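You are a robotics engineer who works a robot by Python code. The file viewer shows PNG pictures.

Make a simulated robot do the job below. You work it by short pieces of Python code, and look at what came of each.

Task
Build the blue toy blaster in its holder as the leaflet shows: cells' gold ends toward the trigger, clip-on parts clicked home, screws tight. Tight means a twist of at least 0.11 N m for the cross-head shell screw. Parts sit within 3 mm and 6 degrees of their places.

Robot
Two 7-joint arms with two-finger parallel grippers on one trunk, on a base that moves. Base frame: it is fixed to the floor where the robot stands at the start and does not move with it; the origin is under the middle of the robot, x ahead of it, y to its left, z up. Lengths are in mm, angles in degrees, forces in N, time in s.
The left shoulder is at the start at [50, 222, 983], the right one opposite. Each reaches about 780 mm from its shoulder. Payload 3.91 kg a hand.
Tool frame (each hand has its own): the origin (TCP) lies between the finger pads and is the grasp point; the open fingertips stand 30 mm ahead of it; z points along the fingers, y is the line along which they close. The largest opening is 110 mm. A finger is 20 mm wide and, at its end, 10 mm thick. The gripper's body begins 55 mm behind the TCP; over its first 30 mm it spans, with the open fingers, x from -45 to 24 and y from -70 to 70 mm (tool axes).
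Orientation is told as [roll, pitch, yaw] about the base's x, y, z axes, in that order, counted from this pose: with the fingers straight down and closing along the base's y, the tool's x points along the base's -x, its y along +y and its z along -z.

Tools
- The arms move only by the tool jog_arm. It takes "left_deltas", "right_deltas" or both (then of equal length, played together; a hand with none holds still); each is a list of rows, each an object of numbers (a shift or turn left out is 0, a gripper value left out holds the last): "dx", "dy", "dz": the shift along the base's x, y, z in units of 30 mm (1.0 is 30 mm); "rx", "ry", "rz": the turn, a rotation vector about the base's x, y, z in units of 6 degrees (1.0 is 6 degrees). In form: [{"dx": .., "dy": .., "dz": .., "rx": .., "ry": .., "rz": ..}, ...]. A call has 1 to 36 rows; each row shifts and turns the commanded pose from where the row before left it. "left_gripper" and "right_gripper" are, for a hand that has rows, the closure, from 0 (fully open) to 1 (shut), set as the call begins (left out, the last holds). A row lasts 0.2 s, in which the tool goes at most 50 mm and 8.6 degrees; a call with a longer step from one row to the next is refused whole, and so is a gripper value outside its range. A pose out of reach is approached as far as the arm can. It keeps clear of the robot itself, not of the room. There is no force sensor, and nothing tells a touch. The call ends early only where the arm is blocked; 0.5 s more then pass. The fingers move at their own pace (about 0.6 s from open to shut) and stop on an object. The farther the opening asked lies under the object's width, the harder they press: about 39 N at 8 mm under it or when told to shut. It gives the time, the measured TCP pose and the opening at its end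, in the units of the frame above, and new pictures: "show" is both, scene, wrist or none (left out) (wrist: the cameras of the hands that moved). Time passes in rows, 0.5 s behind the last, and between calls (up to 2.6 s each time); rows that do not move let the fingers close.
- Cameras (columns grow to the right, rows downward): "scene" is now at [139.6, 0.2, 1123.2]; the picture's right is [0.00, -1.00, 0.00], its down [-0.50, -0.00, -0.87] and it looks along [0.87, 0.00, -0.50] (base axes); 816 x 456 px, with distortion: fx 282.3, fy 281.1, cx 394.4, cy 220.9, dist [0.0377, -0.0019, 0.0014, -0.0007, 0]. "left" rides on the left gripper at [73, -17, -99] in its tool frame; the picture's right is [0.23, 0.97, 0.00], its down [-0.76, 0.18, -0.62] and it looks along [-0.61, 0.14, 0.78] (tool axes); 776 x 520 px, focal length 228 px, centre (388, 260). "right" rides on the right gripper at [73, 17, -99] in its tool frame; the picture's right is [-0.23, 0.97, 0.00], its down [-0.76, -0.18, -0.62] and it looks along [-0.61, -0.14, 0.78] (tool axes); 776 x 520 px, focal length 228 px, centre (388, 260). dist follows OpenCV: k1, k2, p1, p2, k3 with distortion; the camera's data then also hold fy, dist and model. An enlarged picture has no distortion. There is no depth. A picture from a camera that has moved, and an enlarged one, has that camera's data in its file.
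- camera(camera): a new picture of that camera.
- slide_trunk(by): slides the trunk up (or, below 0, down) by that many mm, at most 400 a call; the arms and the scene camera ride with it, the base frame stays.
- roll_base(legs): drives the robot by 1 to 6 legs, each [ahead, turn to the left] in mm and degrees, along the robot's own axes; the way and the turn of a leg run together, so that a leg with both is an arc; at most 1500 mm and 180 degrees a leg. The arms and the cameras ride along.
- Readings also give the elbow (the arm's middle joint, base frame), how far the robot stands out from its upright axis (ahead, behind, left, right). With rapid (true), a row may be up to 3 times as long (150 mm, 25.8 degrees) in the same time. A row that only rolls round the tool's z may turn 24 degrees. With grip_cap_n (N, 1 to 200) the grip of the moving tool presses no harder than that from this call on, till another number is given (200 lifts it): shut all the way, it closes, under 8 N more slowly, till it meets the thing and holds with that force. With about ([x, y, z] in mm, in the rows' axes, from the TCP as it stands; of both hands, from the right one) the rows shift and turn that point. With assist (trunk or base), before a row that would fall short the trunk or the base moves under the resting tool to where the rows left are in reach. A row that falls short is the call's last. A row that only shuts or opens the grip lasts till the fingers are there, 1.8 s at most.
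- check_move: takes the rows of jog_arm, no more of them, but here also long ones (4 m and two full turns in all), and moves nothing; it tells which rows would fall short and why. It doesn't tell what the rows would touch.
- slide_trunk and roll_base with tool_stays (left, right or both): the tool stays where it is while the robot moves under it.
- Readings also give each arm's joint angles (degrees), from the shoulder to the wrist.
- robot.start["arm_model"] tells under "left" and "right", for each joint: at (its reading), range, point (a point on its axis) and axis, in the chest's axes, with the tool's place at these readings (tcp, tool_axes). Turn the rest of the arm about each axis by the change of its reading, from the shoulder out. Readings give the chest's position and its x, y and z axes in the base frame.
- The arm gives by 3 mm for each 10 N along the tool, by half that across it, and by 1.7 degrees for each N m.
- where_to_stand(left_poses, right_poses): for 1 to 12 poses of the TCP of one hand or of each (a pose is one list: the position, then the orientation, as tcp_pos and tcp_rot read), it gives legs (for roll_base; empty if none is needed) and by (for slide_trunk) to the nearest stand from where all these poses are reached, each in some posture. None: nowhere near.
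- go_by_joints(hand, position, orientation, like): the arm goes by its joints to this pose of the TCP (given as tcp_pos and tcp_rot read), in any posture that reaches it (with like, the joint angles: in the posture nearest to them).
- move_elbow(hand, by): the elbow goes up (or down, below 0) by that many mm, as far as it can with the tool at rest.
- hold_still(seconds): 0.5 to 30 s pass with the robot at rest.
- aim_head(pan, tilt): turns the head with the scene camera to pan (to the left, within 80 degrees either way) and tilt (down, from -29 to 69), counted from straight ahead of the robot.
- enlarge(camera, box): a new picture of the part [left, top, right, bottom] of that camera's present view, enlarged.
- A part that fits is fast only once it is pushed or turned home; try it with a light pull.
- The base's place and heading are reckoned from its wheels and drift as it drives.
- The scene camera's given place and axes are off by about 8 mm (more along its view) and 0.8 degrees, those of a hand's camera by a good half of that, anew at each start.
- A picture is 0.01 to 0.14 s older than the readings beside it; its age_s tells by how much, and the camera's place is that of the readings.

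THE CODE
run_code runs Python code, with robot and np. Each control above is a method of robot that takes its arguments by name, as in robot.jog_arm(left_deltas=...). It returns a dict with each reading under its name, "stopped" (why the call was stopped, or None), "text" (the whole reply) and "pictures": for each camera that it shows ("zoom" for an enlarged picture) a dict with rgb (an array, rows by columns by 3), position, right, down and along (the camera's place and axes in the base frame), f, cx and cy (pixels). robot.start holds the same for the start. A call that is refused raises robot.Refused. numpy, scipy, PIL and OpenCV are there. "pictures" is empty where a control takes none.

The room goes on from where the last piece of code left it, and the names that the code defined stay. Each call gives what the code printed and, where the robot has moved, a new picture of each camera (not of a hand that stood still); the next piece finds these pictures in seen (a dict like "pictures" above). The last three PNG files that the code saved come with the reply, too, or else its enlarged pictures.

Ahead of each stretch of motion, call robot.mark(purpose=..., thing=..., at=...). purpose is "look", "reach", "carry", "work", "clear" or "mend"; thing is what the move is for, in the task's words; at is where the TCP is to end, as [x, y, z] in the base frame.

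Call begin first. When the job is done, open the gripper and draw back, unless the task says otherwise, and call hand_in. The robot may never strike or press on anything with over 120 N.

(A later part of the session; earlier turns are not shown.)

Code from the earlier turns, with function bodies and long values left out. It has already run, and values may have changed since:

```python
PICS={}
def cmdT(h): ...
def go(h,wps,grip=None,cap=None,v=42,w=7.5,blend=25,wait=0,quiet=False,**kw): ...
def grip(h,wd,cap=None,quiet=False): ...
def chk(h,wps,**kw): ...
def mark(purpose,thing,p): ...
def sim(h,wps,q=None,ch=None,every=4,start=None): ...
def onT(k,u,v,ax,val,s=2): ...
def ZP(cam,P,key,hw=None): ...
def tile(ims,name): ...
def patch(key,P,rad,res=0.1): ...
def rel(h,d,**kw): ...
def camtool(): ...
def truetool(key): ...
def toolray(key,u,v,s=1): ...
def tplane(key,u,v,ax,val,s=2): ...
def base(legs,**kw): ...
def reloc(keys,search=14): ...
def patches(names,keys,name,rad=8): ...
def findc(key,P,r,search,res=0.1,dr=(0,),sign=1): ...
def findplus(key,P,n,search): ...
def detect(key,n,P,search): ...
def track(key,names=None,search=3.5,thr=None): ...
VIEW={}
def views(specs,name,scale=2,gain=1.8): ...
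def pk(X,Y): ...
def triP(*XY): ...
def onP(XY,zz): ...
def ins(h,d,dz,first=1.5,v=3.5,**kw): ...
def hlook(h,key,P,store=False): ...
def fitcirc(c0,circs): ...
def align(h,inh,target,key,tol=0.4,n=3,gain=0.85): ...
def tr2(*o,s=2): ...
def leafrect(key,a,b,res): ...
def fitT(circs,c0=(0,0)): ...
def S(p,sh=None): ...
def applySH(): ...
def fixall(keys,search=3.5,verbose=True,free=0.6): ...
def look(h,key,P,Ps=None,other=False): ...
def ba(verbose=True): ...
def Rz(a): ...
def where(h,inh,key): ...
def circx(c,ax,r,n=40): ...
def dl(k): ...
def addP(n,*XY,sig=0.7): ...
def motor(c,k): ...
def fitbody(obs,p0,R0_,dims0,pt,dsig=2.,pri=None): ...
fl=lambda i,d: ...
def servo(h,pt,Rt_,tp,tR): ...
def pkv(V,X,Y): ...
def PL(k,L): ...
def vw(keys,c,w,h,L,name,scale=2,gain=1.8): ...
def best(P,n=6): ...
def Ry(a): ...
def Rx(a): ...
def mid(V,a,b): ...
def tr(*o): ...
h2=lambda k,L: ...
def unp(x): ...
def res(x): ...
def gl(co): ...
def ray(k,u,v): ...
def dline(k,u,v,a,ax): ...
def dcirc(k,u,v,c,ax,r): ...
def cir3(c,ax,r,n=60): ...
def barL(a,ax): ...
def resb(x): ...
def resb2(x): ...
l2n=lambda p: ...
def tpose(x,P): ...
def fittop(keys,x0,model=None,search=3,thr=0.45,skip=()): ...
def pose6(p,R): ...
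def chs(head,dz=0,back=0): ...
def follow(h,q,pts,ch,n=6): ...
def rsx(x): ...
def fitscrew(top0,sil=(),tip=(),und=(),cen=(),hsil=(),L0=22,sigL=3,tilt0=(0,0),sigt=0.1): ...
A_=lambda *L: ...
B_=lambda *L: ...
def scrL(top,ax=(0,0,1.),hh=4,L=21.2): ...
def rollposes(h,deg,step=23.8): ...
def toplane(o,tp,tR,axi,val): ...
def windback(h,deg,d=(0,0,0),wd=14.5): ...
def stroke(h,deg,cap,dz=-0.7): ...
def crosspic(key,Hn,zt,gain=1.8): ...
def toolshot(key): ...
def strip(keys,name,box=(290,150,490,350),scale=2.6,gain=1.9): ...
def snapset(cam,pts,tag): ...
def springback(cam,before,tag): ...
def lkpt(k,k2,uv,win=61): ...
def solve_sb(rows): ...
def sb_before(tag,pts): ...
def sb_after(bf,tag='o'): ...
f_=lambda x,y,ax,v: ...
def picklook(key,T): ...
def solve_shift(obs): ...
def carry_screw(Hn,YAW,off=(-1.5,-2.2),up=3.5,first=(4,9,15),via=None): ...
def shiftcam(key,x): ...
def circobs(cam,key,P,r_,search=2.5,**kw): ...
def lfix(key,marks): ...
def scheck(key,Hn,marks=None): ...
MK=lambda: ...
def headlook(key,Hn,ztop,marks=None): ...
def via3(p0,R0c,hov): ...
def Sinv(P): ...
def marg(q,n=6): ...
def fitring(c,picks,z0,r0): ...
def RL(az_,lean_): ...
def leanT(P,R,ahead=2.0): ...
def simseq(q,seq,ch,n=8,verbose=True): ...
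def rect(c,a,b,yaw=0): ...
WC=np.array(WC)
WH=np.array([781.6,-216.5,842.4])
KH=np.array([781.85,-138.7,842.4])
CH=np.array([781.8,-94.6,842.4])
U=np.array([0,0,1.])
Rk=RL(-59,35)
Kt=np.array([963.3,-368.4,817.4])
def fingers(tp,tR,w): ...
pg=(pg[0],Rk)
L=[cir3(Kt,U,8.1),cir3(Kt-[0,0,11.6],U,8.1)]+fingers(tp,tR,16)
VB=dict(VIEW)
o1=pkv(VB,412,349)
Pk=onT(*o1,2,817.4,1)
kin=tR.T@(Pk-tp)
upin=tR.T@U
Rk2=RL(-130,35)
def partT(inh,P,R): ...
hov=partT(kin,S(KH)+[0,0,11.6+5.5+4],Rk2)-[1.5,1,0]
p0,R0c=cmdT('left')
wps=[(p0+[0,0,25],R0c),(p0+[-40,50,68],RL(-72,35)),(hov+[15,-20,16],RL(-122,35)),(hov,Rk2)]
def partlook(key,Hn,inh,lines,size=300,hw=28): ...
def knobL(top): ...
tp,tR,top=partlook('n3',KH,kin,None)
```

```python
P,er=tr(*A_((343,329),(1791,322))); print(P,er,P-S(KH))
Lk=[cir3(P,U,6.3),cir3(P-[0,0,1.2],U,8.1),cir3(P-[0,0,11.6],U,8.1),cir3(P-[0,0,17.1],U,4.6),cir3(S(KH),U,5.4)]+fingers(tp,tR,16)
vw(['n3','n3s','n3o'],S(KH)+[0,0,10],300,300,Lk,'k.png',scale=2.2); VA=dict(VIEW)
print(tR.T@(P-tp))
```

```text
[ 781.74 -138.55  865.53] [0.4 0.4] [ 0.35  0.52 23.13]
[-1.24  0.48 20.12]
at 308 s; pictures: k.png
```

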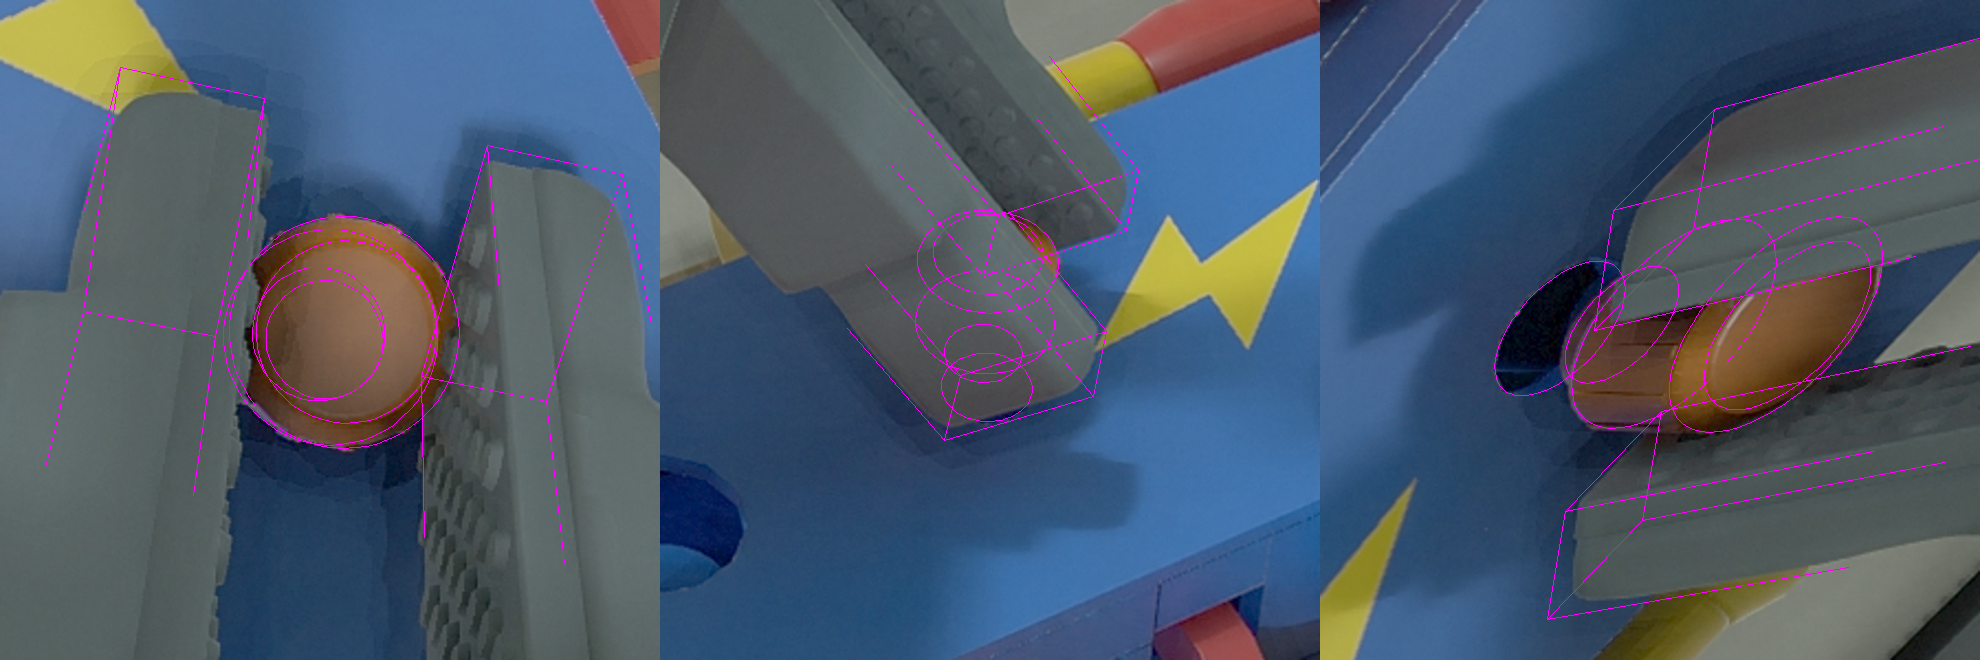

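```python
kin=tR.T@(P-tp)
p0,R0c=cmdT('left'); mark('work','orange knob',p0+[-0.35,-0.5,-13.6])
ins('left',(-0.35,-0.5),-13.6)
tp,tR,top=partlook('n4',KH,kin,None)
def knobL(P): return [cir3(P,U,6.3),cir3(P-[0,0,1.2],U,8.1),cir3(P-[0,0,12.5],U,8.1)]
vw(['n4','n4s','n4o'],S(KH)+[0,0,8],300,300,knobL(S(KH)+12.5*U),'k.png',scale=2.2); VA=dict(VIEW)
```

```text
left t 308.9 tcp [ 788.9 -131.4  871.7] ypr [ 44.  -24.2 -26.4] err [2.2 0.9 2.6] [-0.4 -0.1 -0.1] w 14.2 
   q [73.2, 46.3, -75.8, 110.9, -83.0, 64.8, -31.1] elb [ 899.  238. 1004.] chest z 1060.0
shell [-0.36 -0.35 -0.07]
  n4w {'griphole': 0.27, 'minusL': 0.21, 'minusR': 0.08}
  n4sw {'strip1': 0.06, 'strip2': 0.01, 'strip7': 0.09, 'strip8': 0.1, 'ohole': 0.09, 'ohole2': 0.07, 'tCap': 0.08, 'plusL': 0.04, 'plusR': 0.07}
  n4ow {'strip1': 0.03, 'strip2': 0.15, 'strip3': 0.14, 'tCap': 0.1, 'plusR': 0.09}
true tool [ 788.9  -131.72  873.22] [ 44.13 -24.15 -26.41]
part ref - hole [ 0.31 -0.52 13.66] true-cmd [2.26 0.56 4.07]
at 309 s; pictures: scene, left, k.png
```

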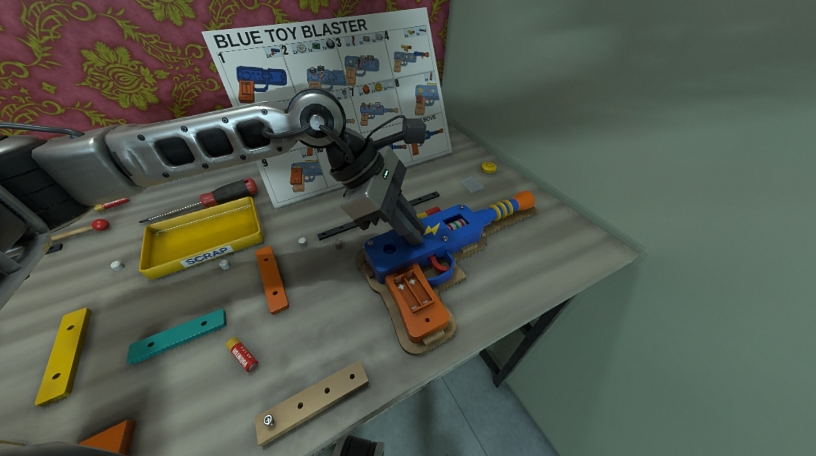

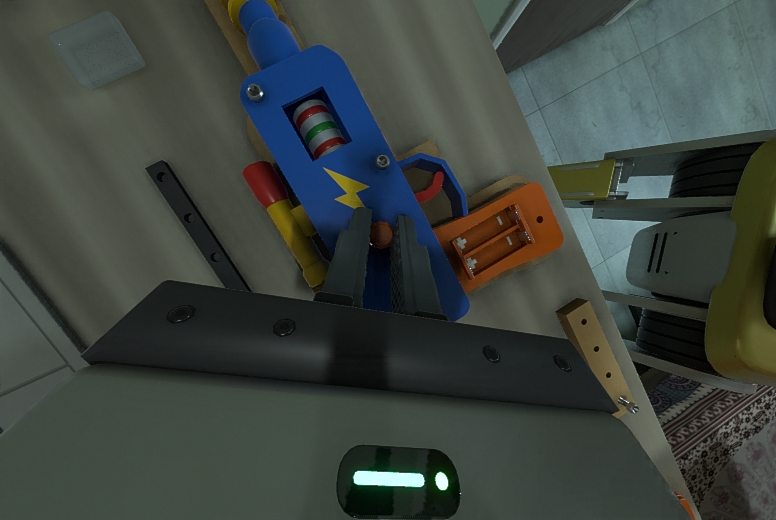

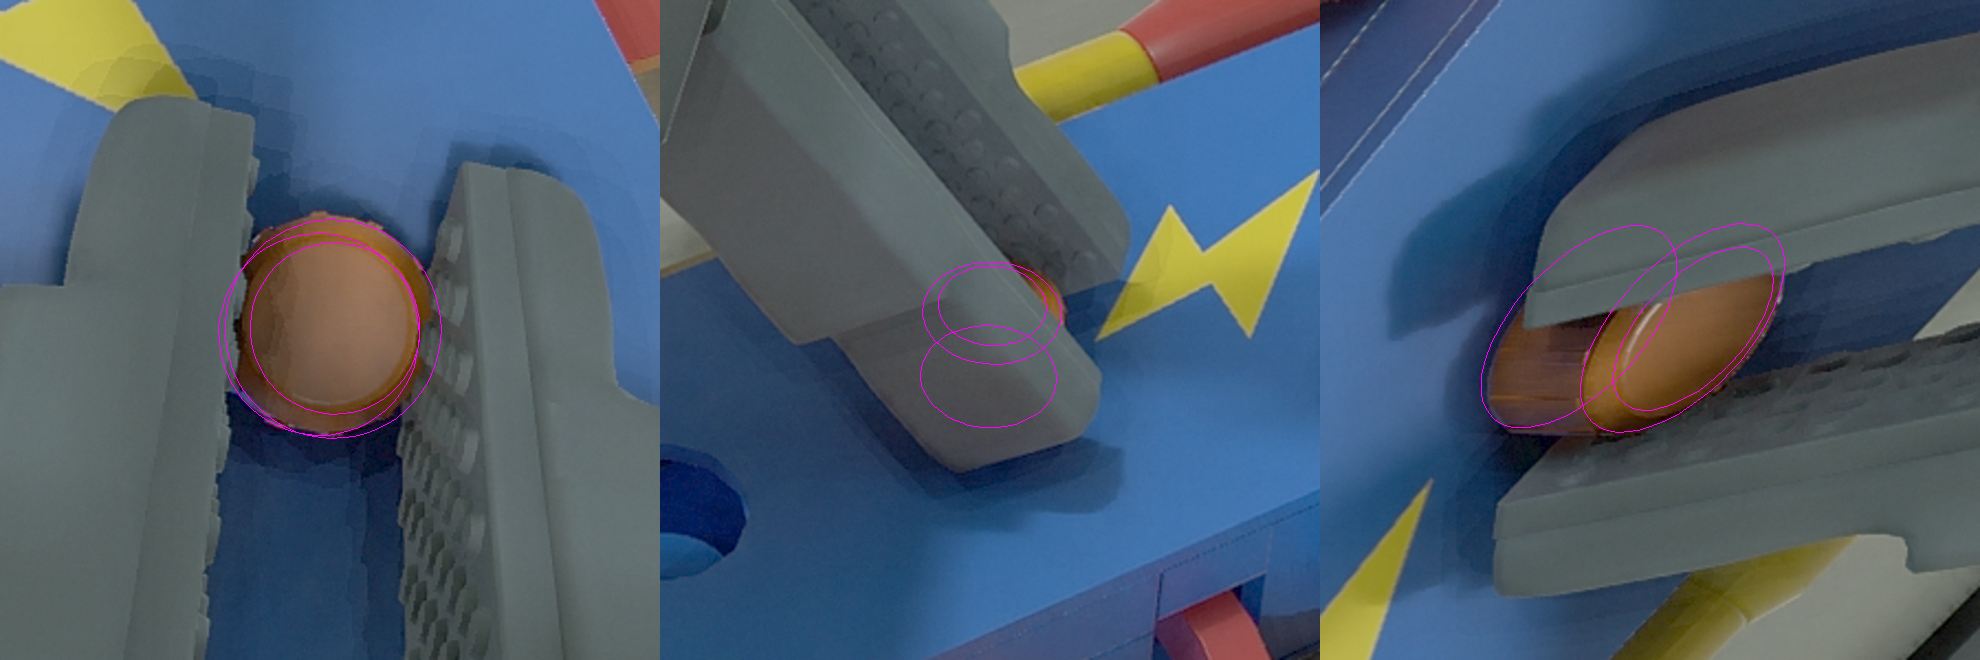

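```python
ZP('left',[S(w_) for w_ in WC],'n4W')
vw(['n4W'],S(WH),700,450,[np.array([S(w_) for w_ in list(WC)+[WC[0]]])],'w.png',scale=2); VB=dict(VIEW)
P,er=tr(*A_((326,322),(1699,327))); print(P,er,P-S(KH))
Lk=knobL(P)+fingers(tp,tR,16)
vw(['n4s','n4o'],S(KH)+[0,0,5],220,200,[],'k.png',scale=4.2); VC=dict(VIEW)
```

```text
[ 781.72 -139.32  855.11] [0.6 0.6] [ 0.21 -0.26 12.71]
at 309 s; pictures: w.png, k.png
```

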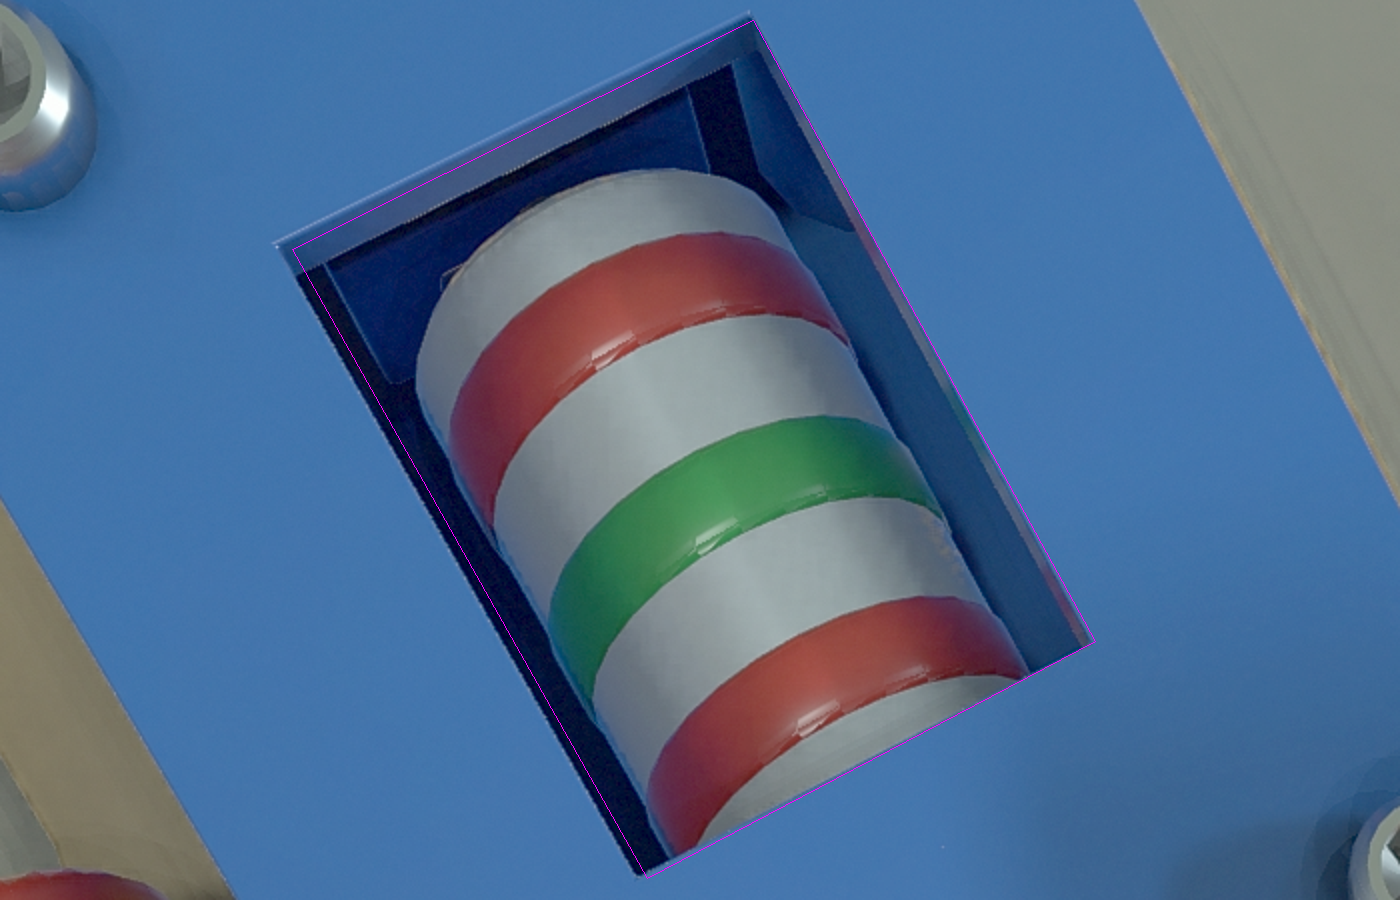

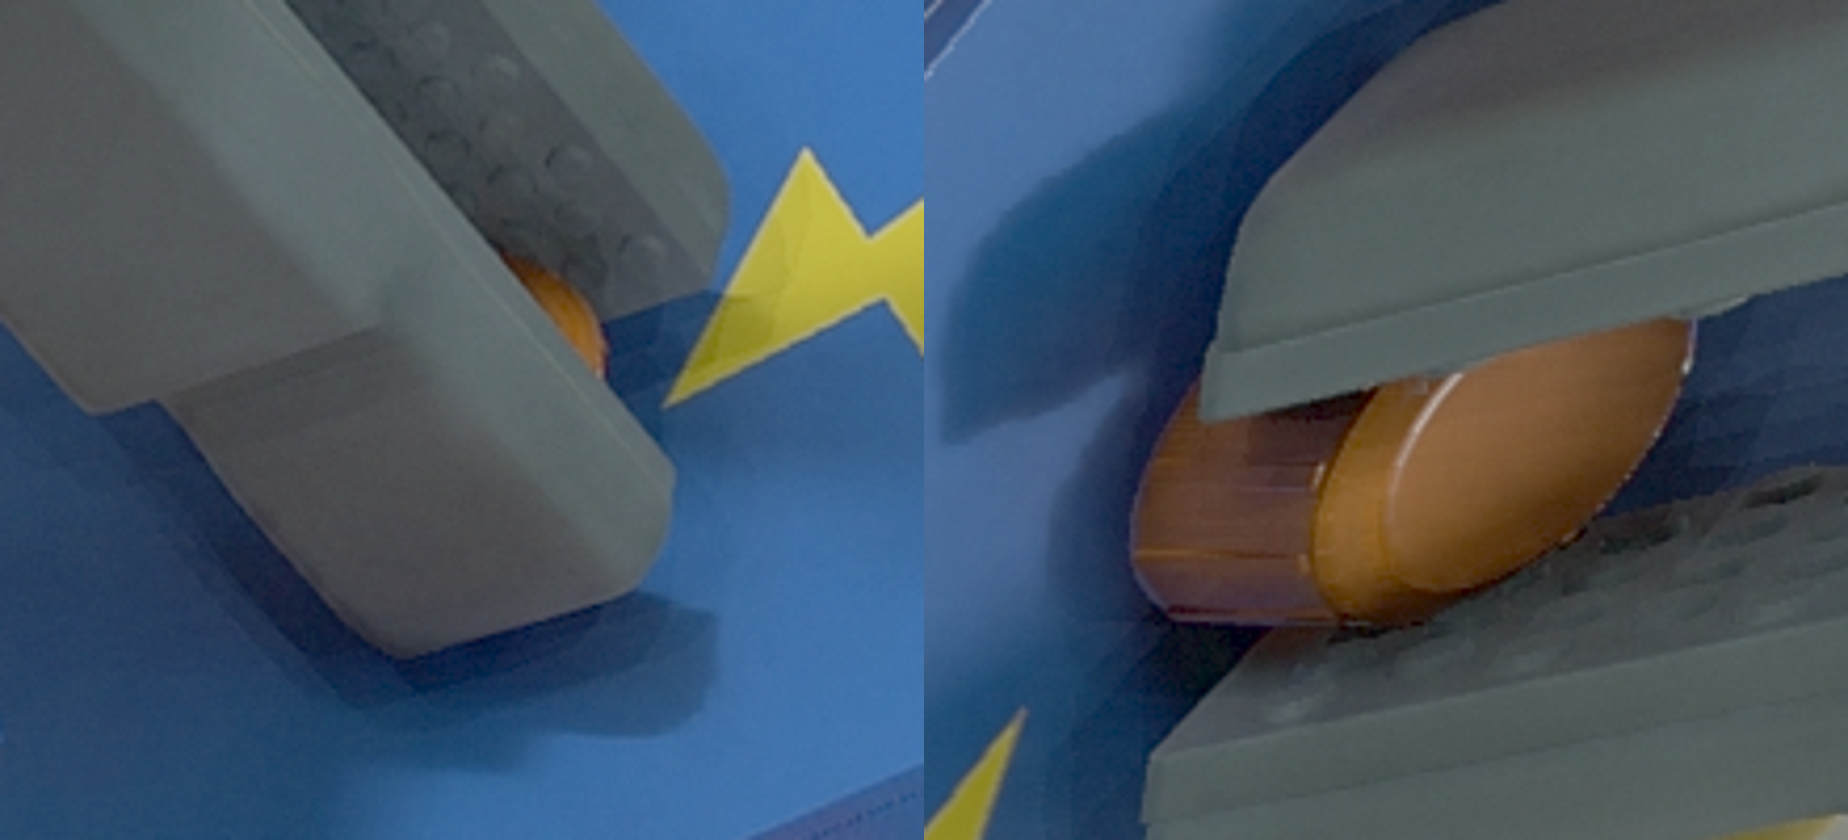

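```python
rel('left',[0.6,0.3,-3.0],v=3,wait=1)
tp,tR,top=partlook('n5',KH,kin,None)
vw(['n4o','n5o'],S(KH)+[0,0,5],220,200,knobL(S(KH)+12.5*U),'k.png',scale=4.2); VC=dict(VIEW)
```

```text
left t 309.6 tcp [ 788.9 -131.2  871.4] ypr [ 43.9 -24.5 -26.3] err [1.7 0.7 5.3] [-0.3  0.1 -0.2] w 14.2 
   q [73.1, 46.2, -75.8, 110.7, -82.8, 64.9, -31.3] elb [ 898.  237. 1004.] chest z 1059.9
shell [-0.4  -0.31 -0.07]
  n5w {'griphole': 0.24, 'minusL': 0.21, 'minusR': 0.07}
  n5sw {'strip1': 0.14, 'strip2': 0.06, 'strip7': 0.11, 'strip8': 0.16, 'ohole': 0.09, 'ohole2': 0.09, 'tCap': 0.1, 'plusL': 0.02, 'plusR': 0.07}
  n5ow {'strip1': 0.06, 'strip2': 0.1, 'strip3': 0.11, 'tCap': 0.05, 'plusR': 0.04}
true tool [ 788.95 -131.51  872.93] [ 44.08 -24.38 -26.35]
part ref - hole [ 0.34 -0.33 13.39] true-cmd [1.71 0.46 6.79]
at 310 s; pictures: scene, k.png
```

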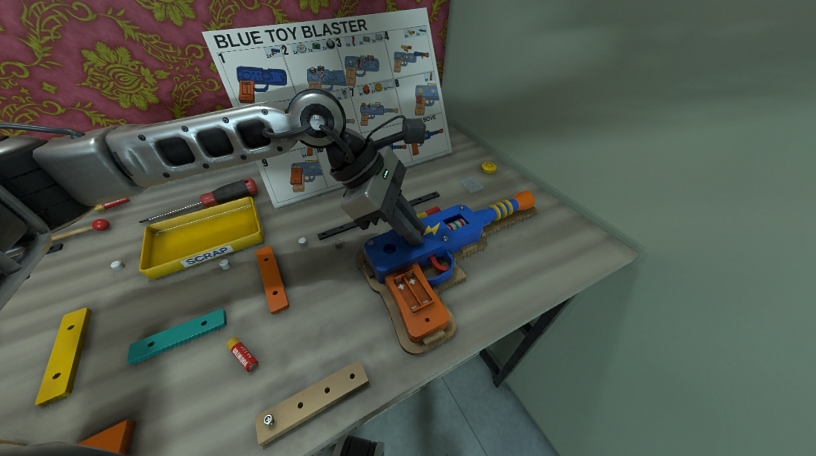

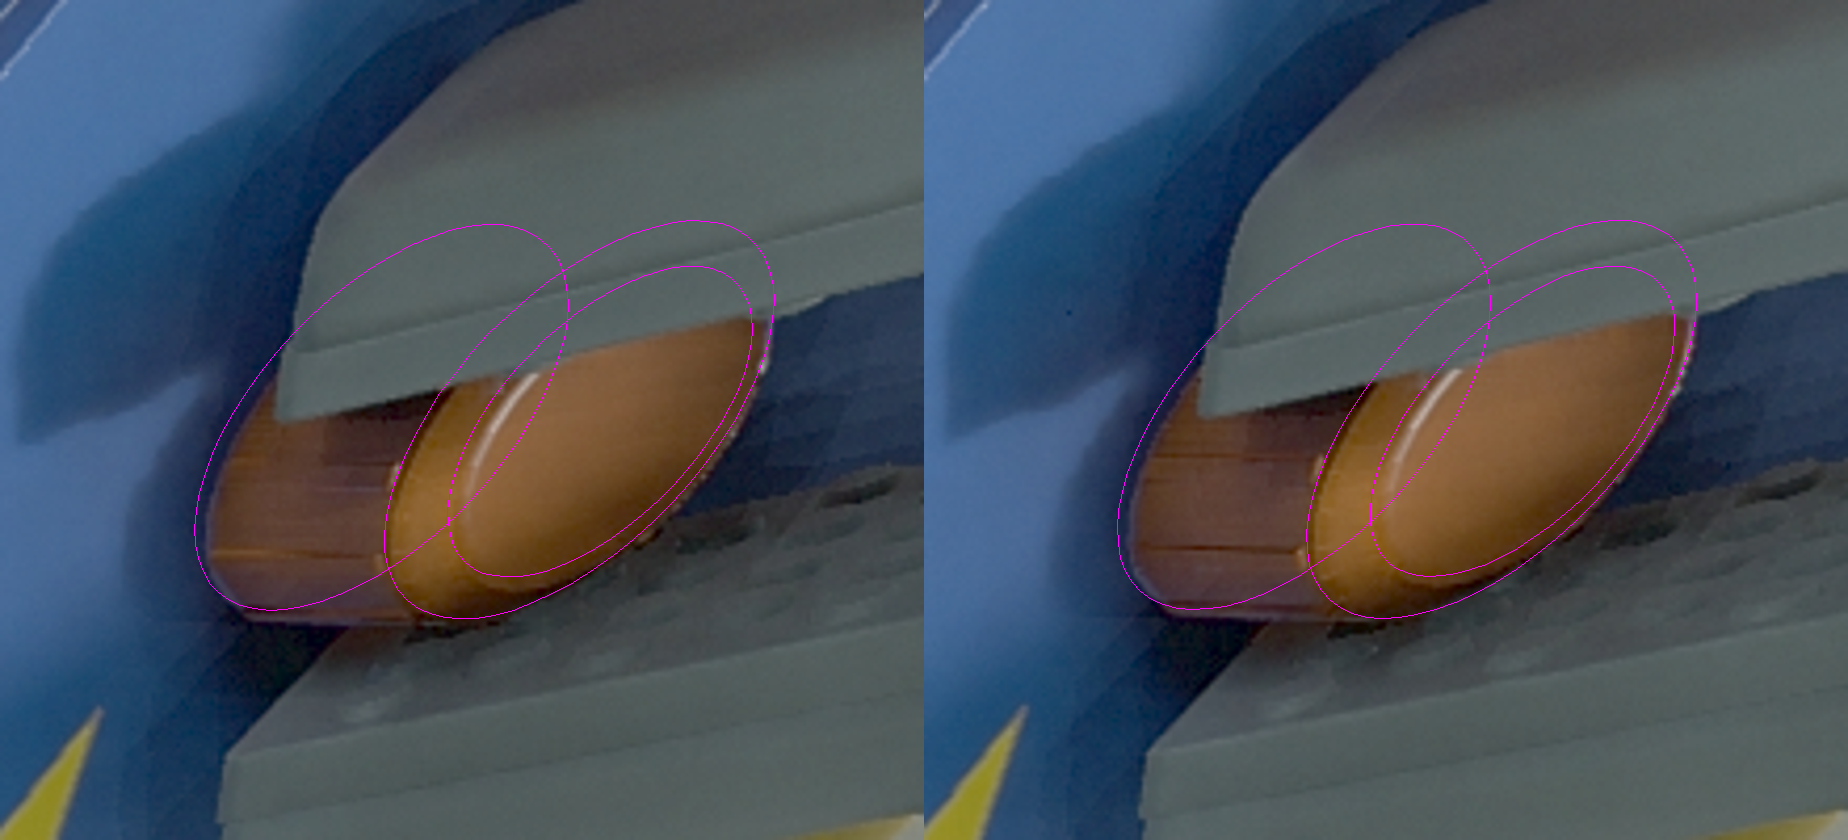

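```python
rel('left',[0,0,7.6],v=4,wait=1)
H=S(KH); hw=28; bx=[H+[hw,hw,20],H-[hw,hw,0],H+[-hw,hw,20],H+[hw,-hw,0]]
ZP('right',bx,'n6o'); ZP('scene',bx,'n6s')
def lockcam(new,old):
    for a in ('R','p'): PICS[new][a]=PICS[old][a].copy()
lockcam('n6o','n5o'); lockcam('n6s','n5s')
Lh=knobL(S(KH)+12.5*U)+[cir3(S(CH),U,10.1)]
vw(['n5o','n6o'],S(KH)+[0,0,5],440,400,Lh,'k.png',scale=2.1)
vw(['n5s','n6s'],S(KH)+[0,0,5],440,400,Lh,'k2.png',scale=2.1)
```

```text
left t 310.5 tcp [ 788.9 -131.4  872.1] ypr [ 44.2 -24.2 -26.2] err [ 1.6  0.6 -1.6] [-0.2 -0.1 -0. ] w 14.2 
   q [73.3, 46.3, -75.7, 111.0, -82.9, 65.1, -30.9] elb [898. 238. 999.] chest z 1060.5
at 311 s; pictures: scene, k.png, k2.png
```

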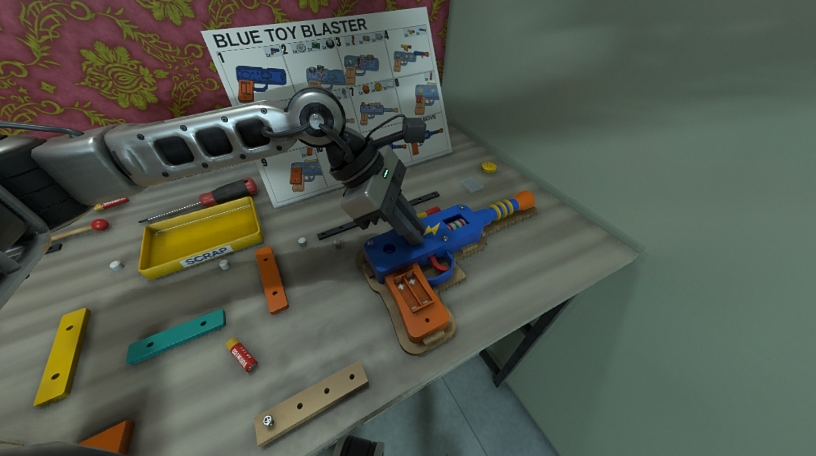

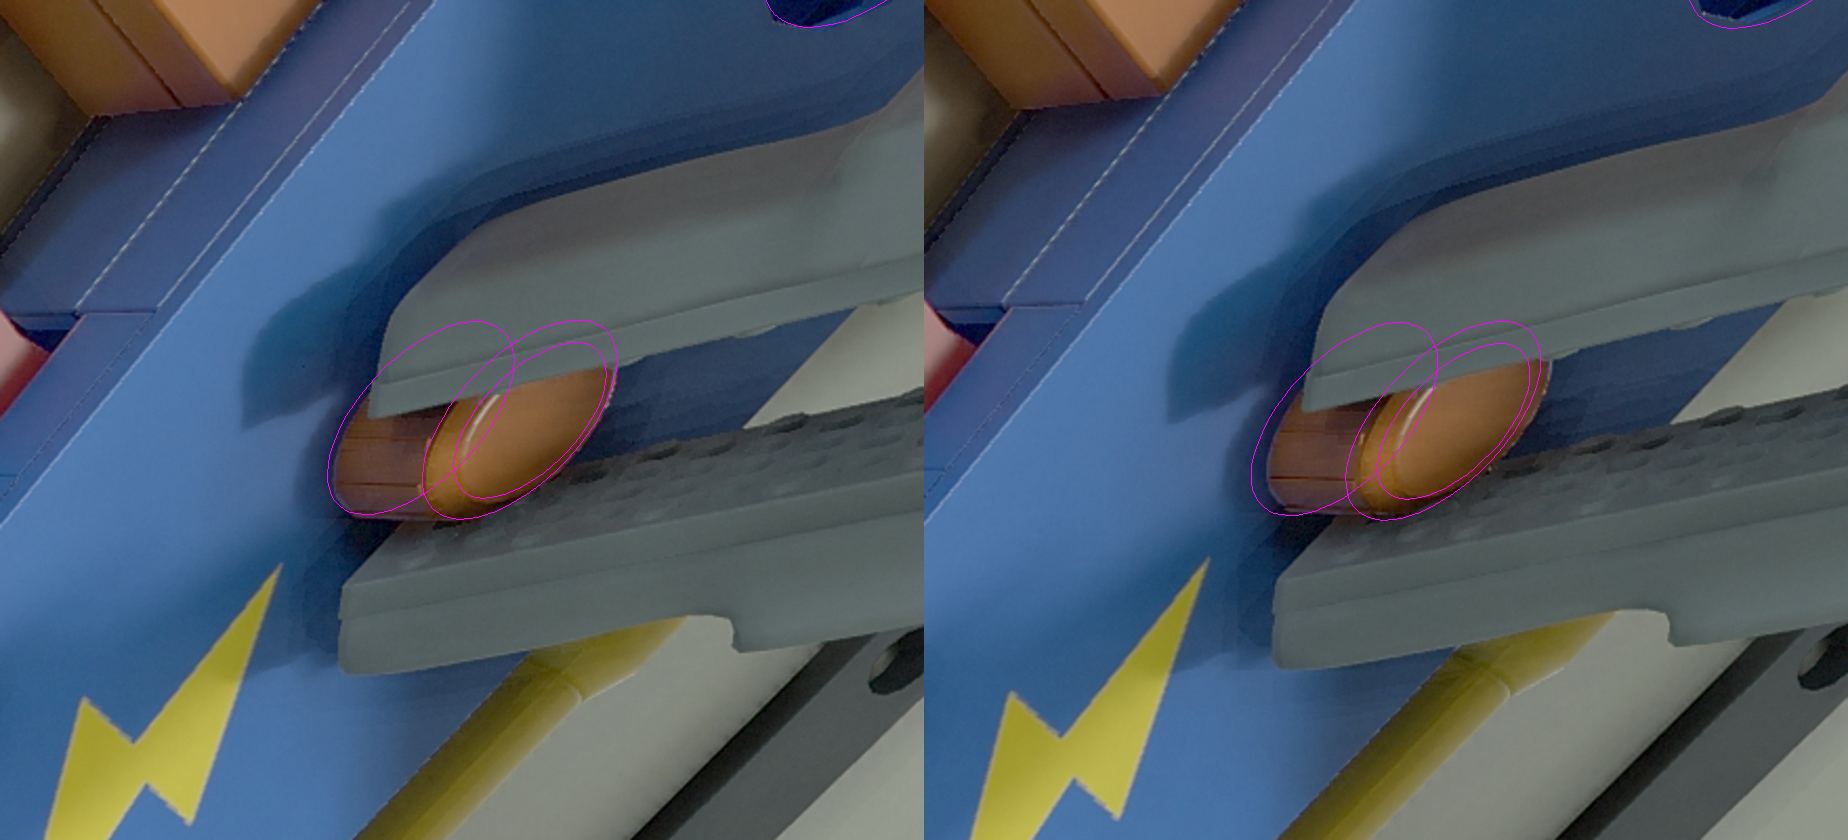

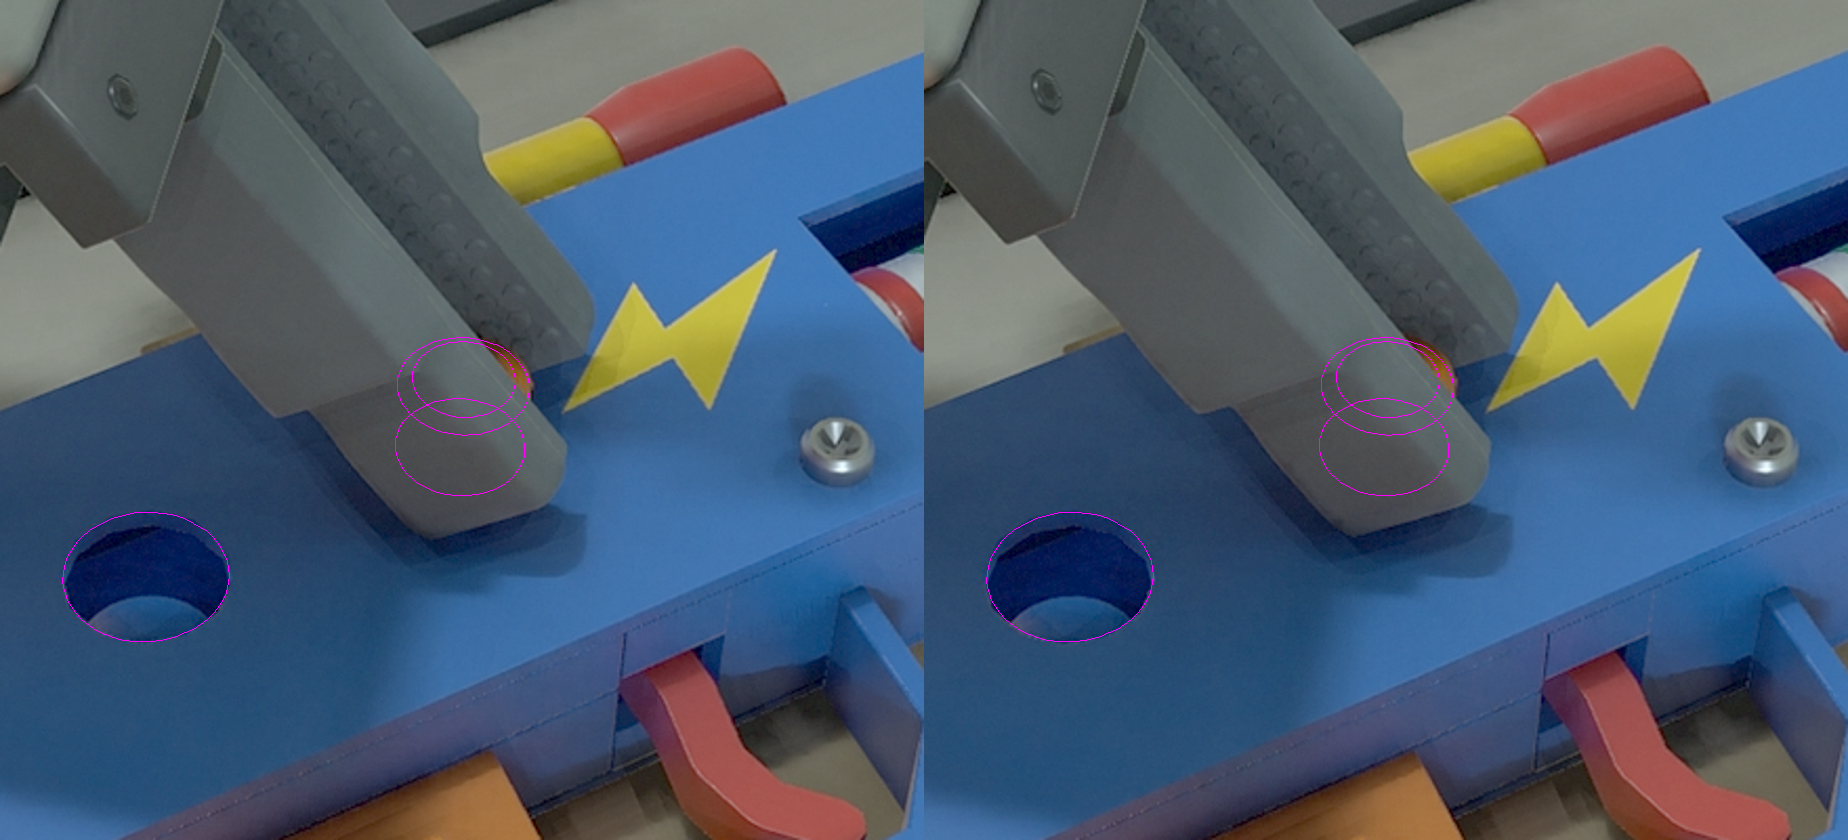

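```python
rel('left',[0,0,2.2],v=3,wait=1)
ZP('right',bx,'n7o'); ZP('scene',bx,'n7s')
lockcam('n7o','n5o'); lockcam('n7s','n5s')
vw(['n6o','n7o'],S(KH)+[0,0,5],440,400,Lh,'k.png',scale=2.1)
vw(['n6s','n7s'],S(KH)+[0,0,5],440,400,Lh,'k2.png',scale=2.1)
```

```text
left t 311.0 tcp [ 788.9 -131.9  874.3] ypr [ 44.3 -24.2 -26.1] err [ 1.6  0.1 -1.6] [-0.1 -0.1  0. ] w 14.2 
   q [73.5, 46.3, -75.6, 111.0, -82.7, 65.4, -30.8] elb [ 897.  235. 1007.] chest z 1060.7
at 311 s; pictures: scene, k.png, k2.png
```

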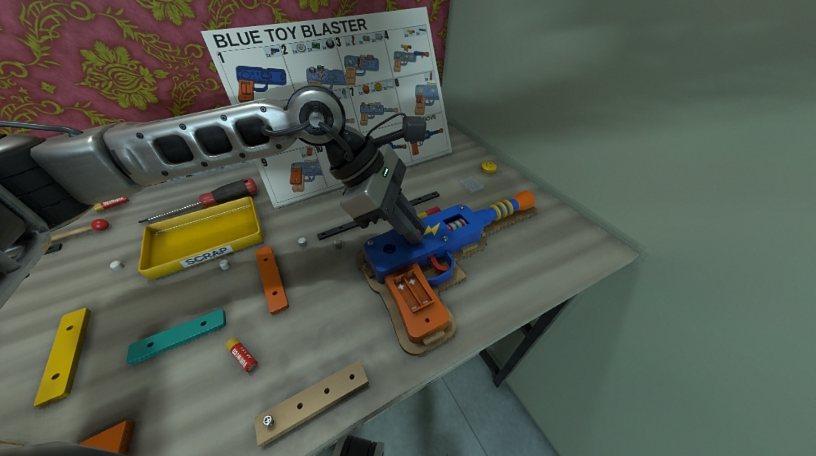

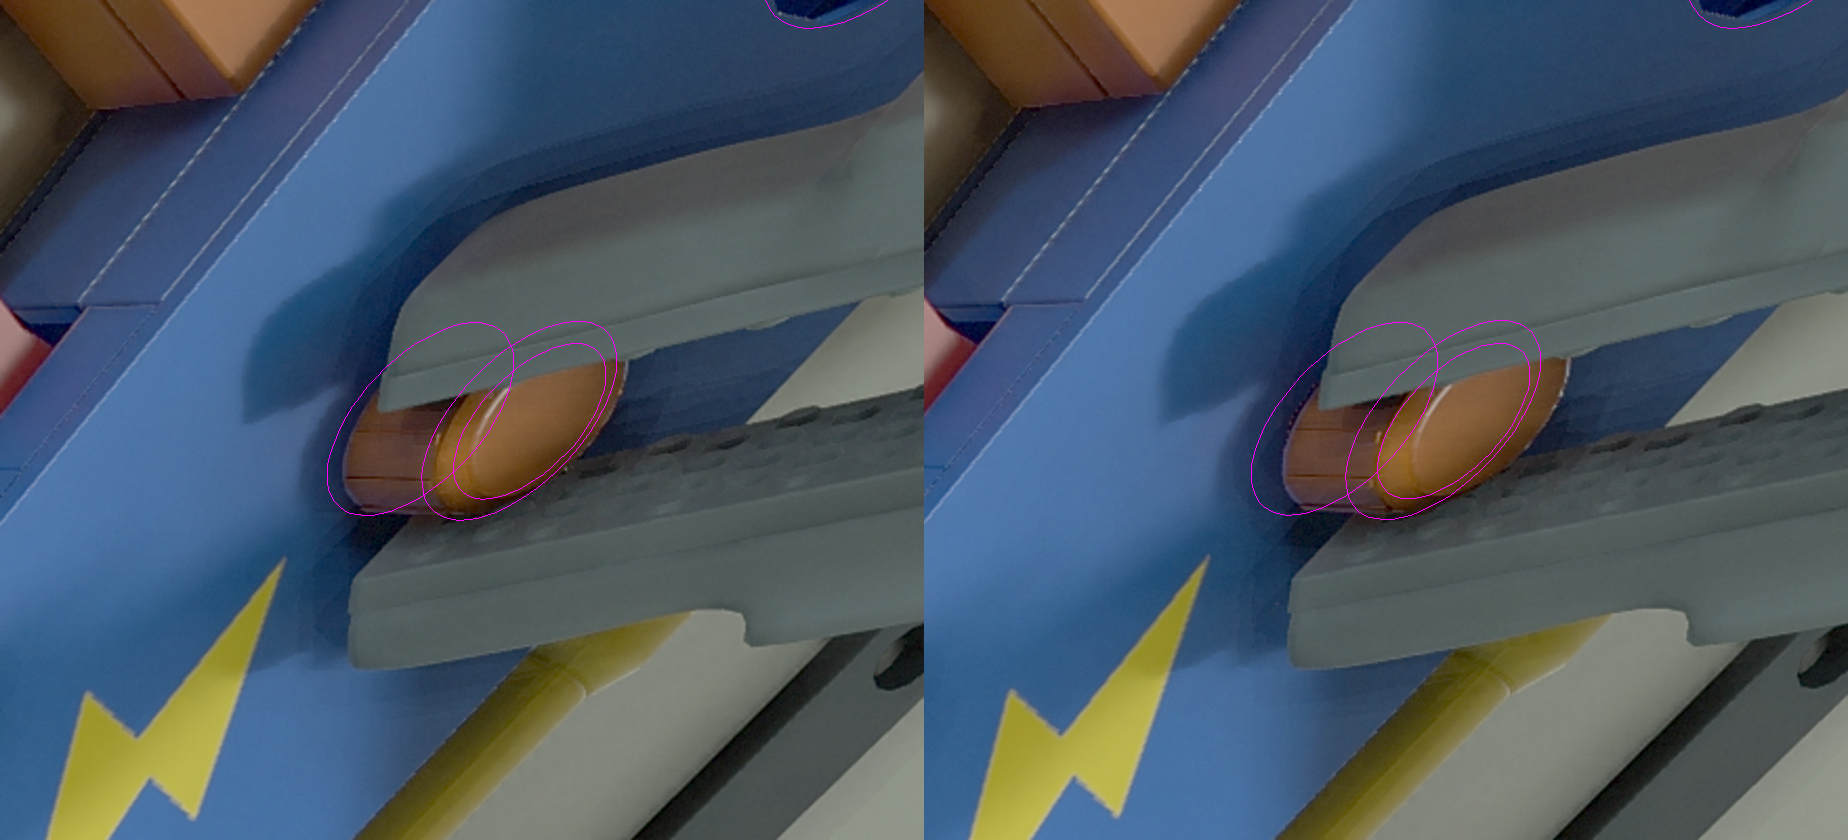

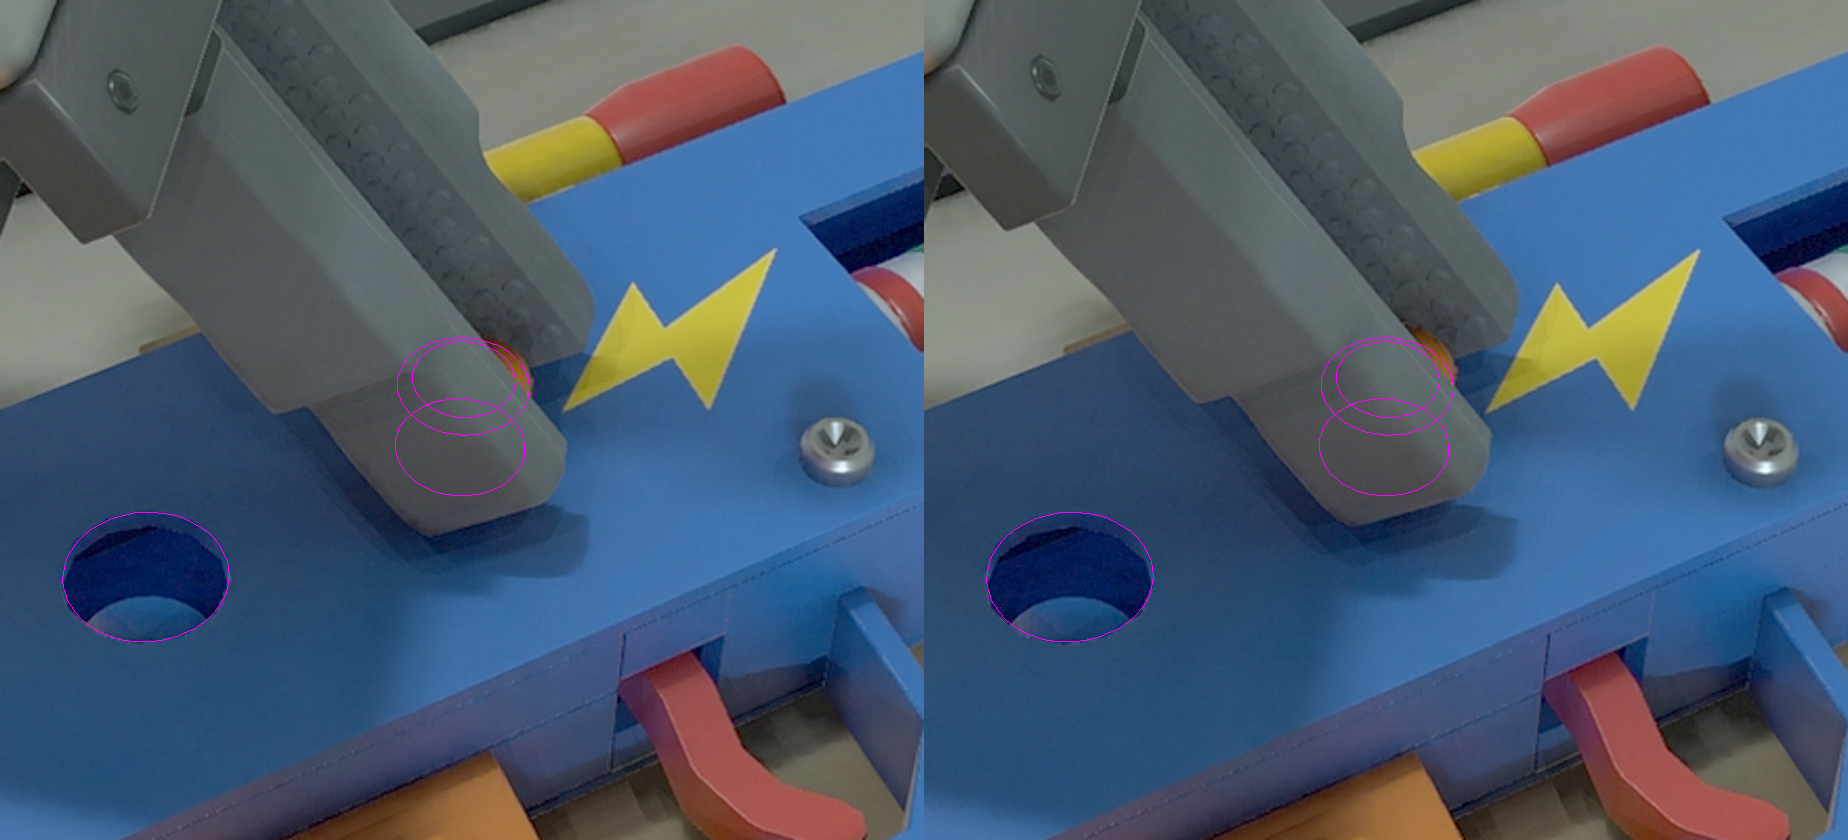

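```python
mark('mend','orange knob',cmdT('left')[0])
grip('left',20,cap=30)
tp,tR,top=partlook('n8',KH,kin,None)
vw(['n5o','n8o'],S(KH)+[0,0,5],220,200,knobL(S(KH)+12.5*U),'k.png',scale=4.2); VC=dict(VIEW)
vw(['n8'],S(KH)+[0,0,12],300,300,knobL(S(KH)+12.5*U),'k2.png',scale=2.5); VB=dict(VIEW)
```

```text
left t 311.6 tcp [ 788.8 -131.9  874.5] ypr [ 44.1 -24.3 -26.1] err [ 1.5  0.1 -1.4] [-0.1  0.  -0.2] w 19.9 
   q [73.5, 46.2, -75.5, 111.0, -82.7, 65.4, -30.8] elb [ 897.  235. 1007.] chest z 1060.7
shell [-0.47 -0.4  -0.12]
  n8w {'griphole': 0.27, 'plusL': 0.16, 'plusR': 0.04, 'minusL': 0.23, 'minusR': 0.16}
  n8sw {'strip1': 0.13, 'strip2': 0.16, 'strip7': 0.15, 'strip8': 0.15, 'ohole': 0.1, 'ohole2': 0.13, 'tCap': 0.09, 'plusL': 0.02, 'plusR': 0.06}
  n8ow {'strip1': 0.05, 'strip2': 0.17, 'strip3': 0.11, 'tCap': 0.03, 'plusR': 0.05}
true tool [ 788.74 -131.43  875.8 ] [ 44.22 -24.2  -26.28]
part ref - hole [ 0.23 -0.12 16.23] true-cmd [ 1.49  0.55 -0.14]
at 312 s; pictures: scene, left, k.png, k2.png
```

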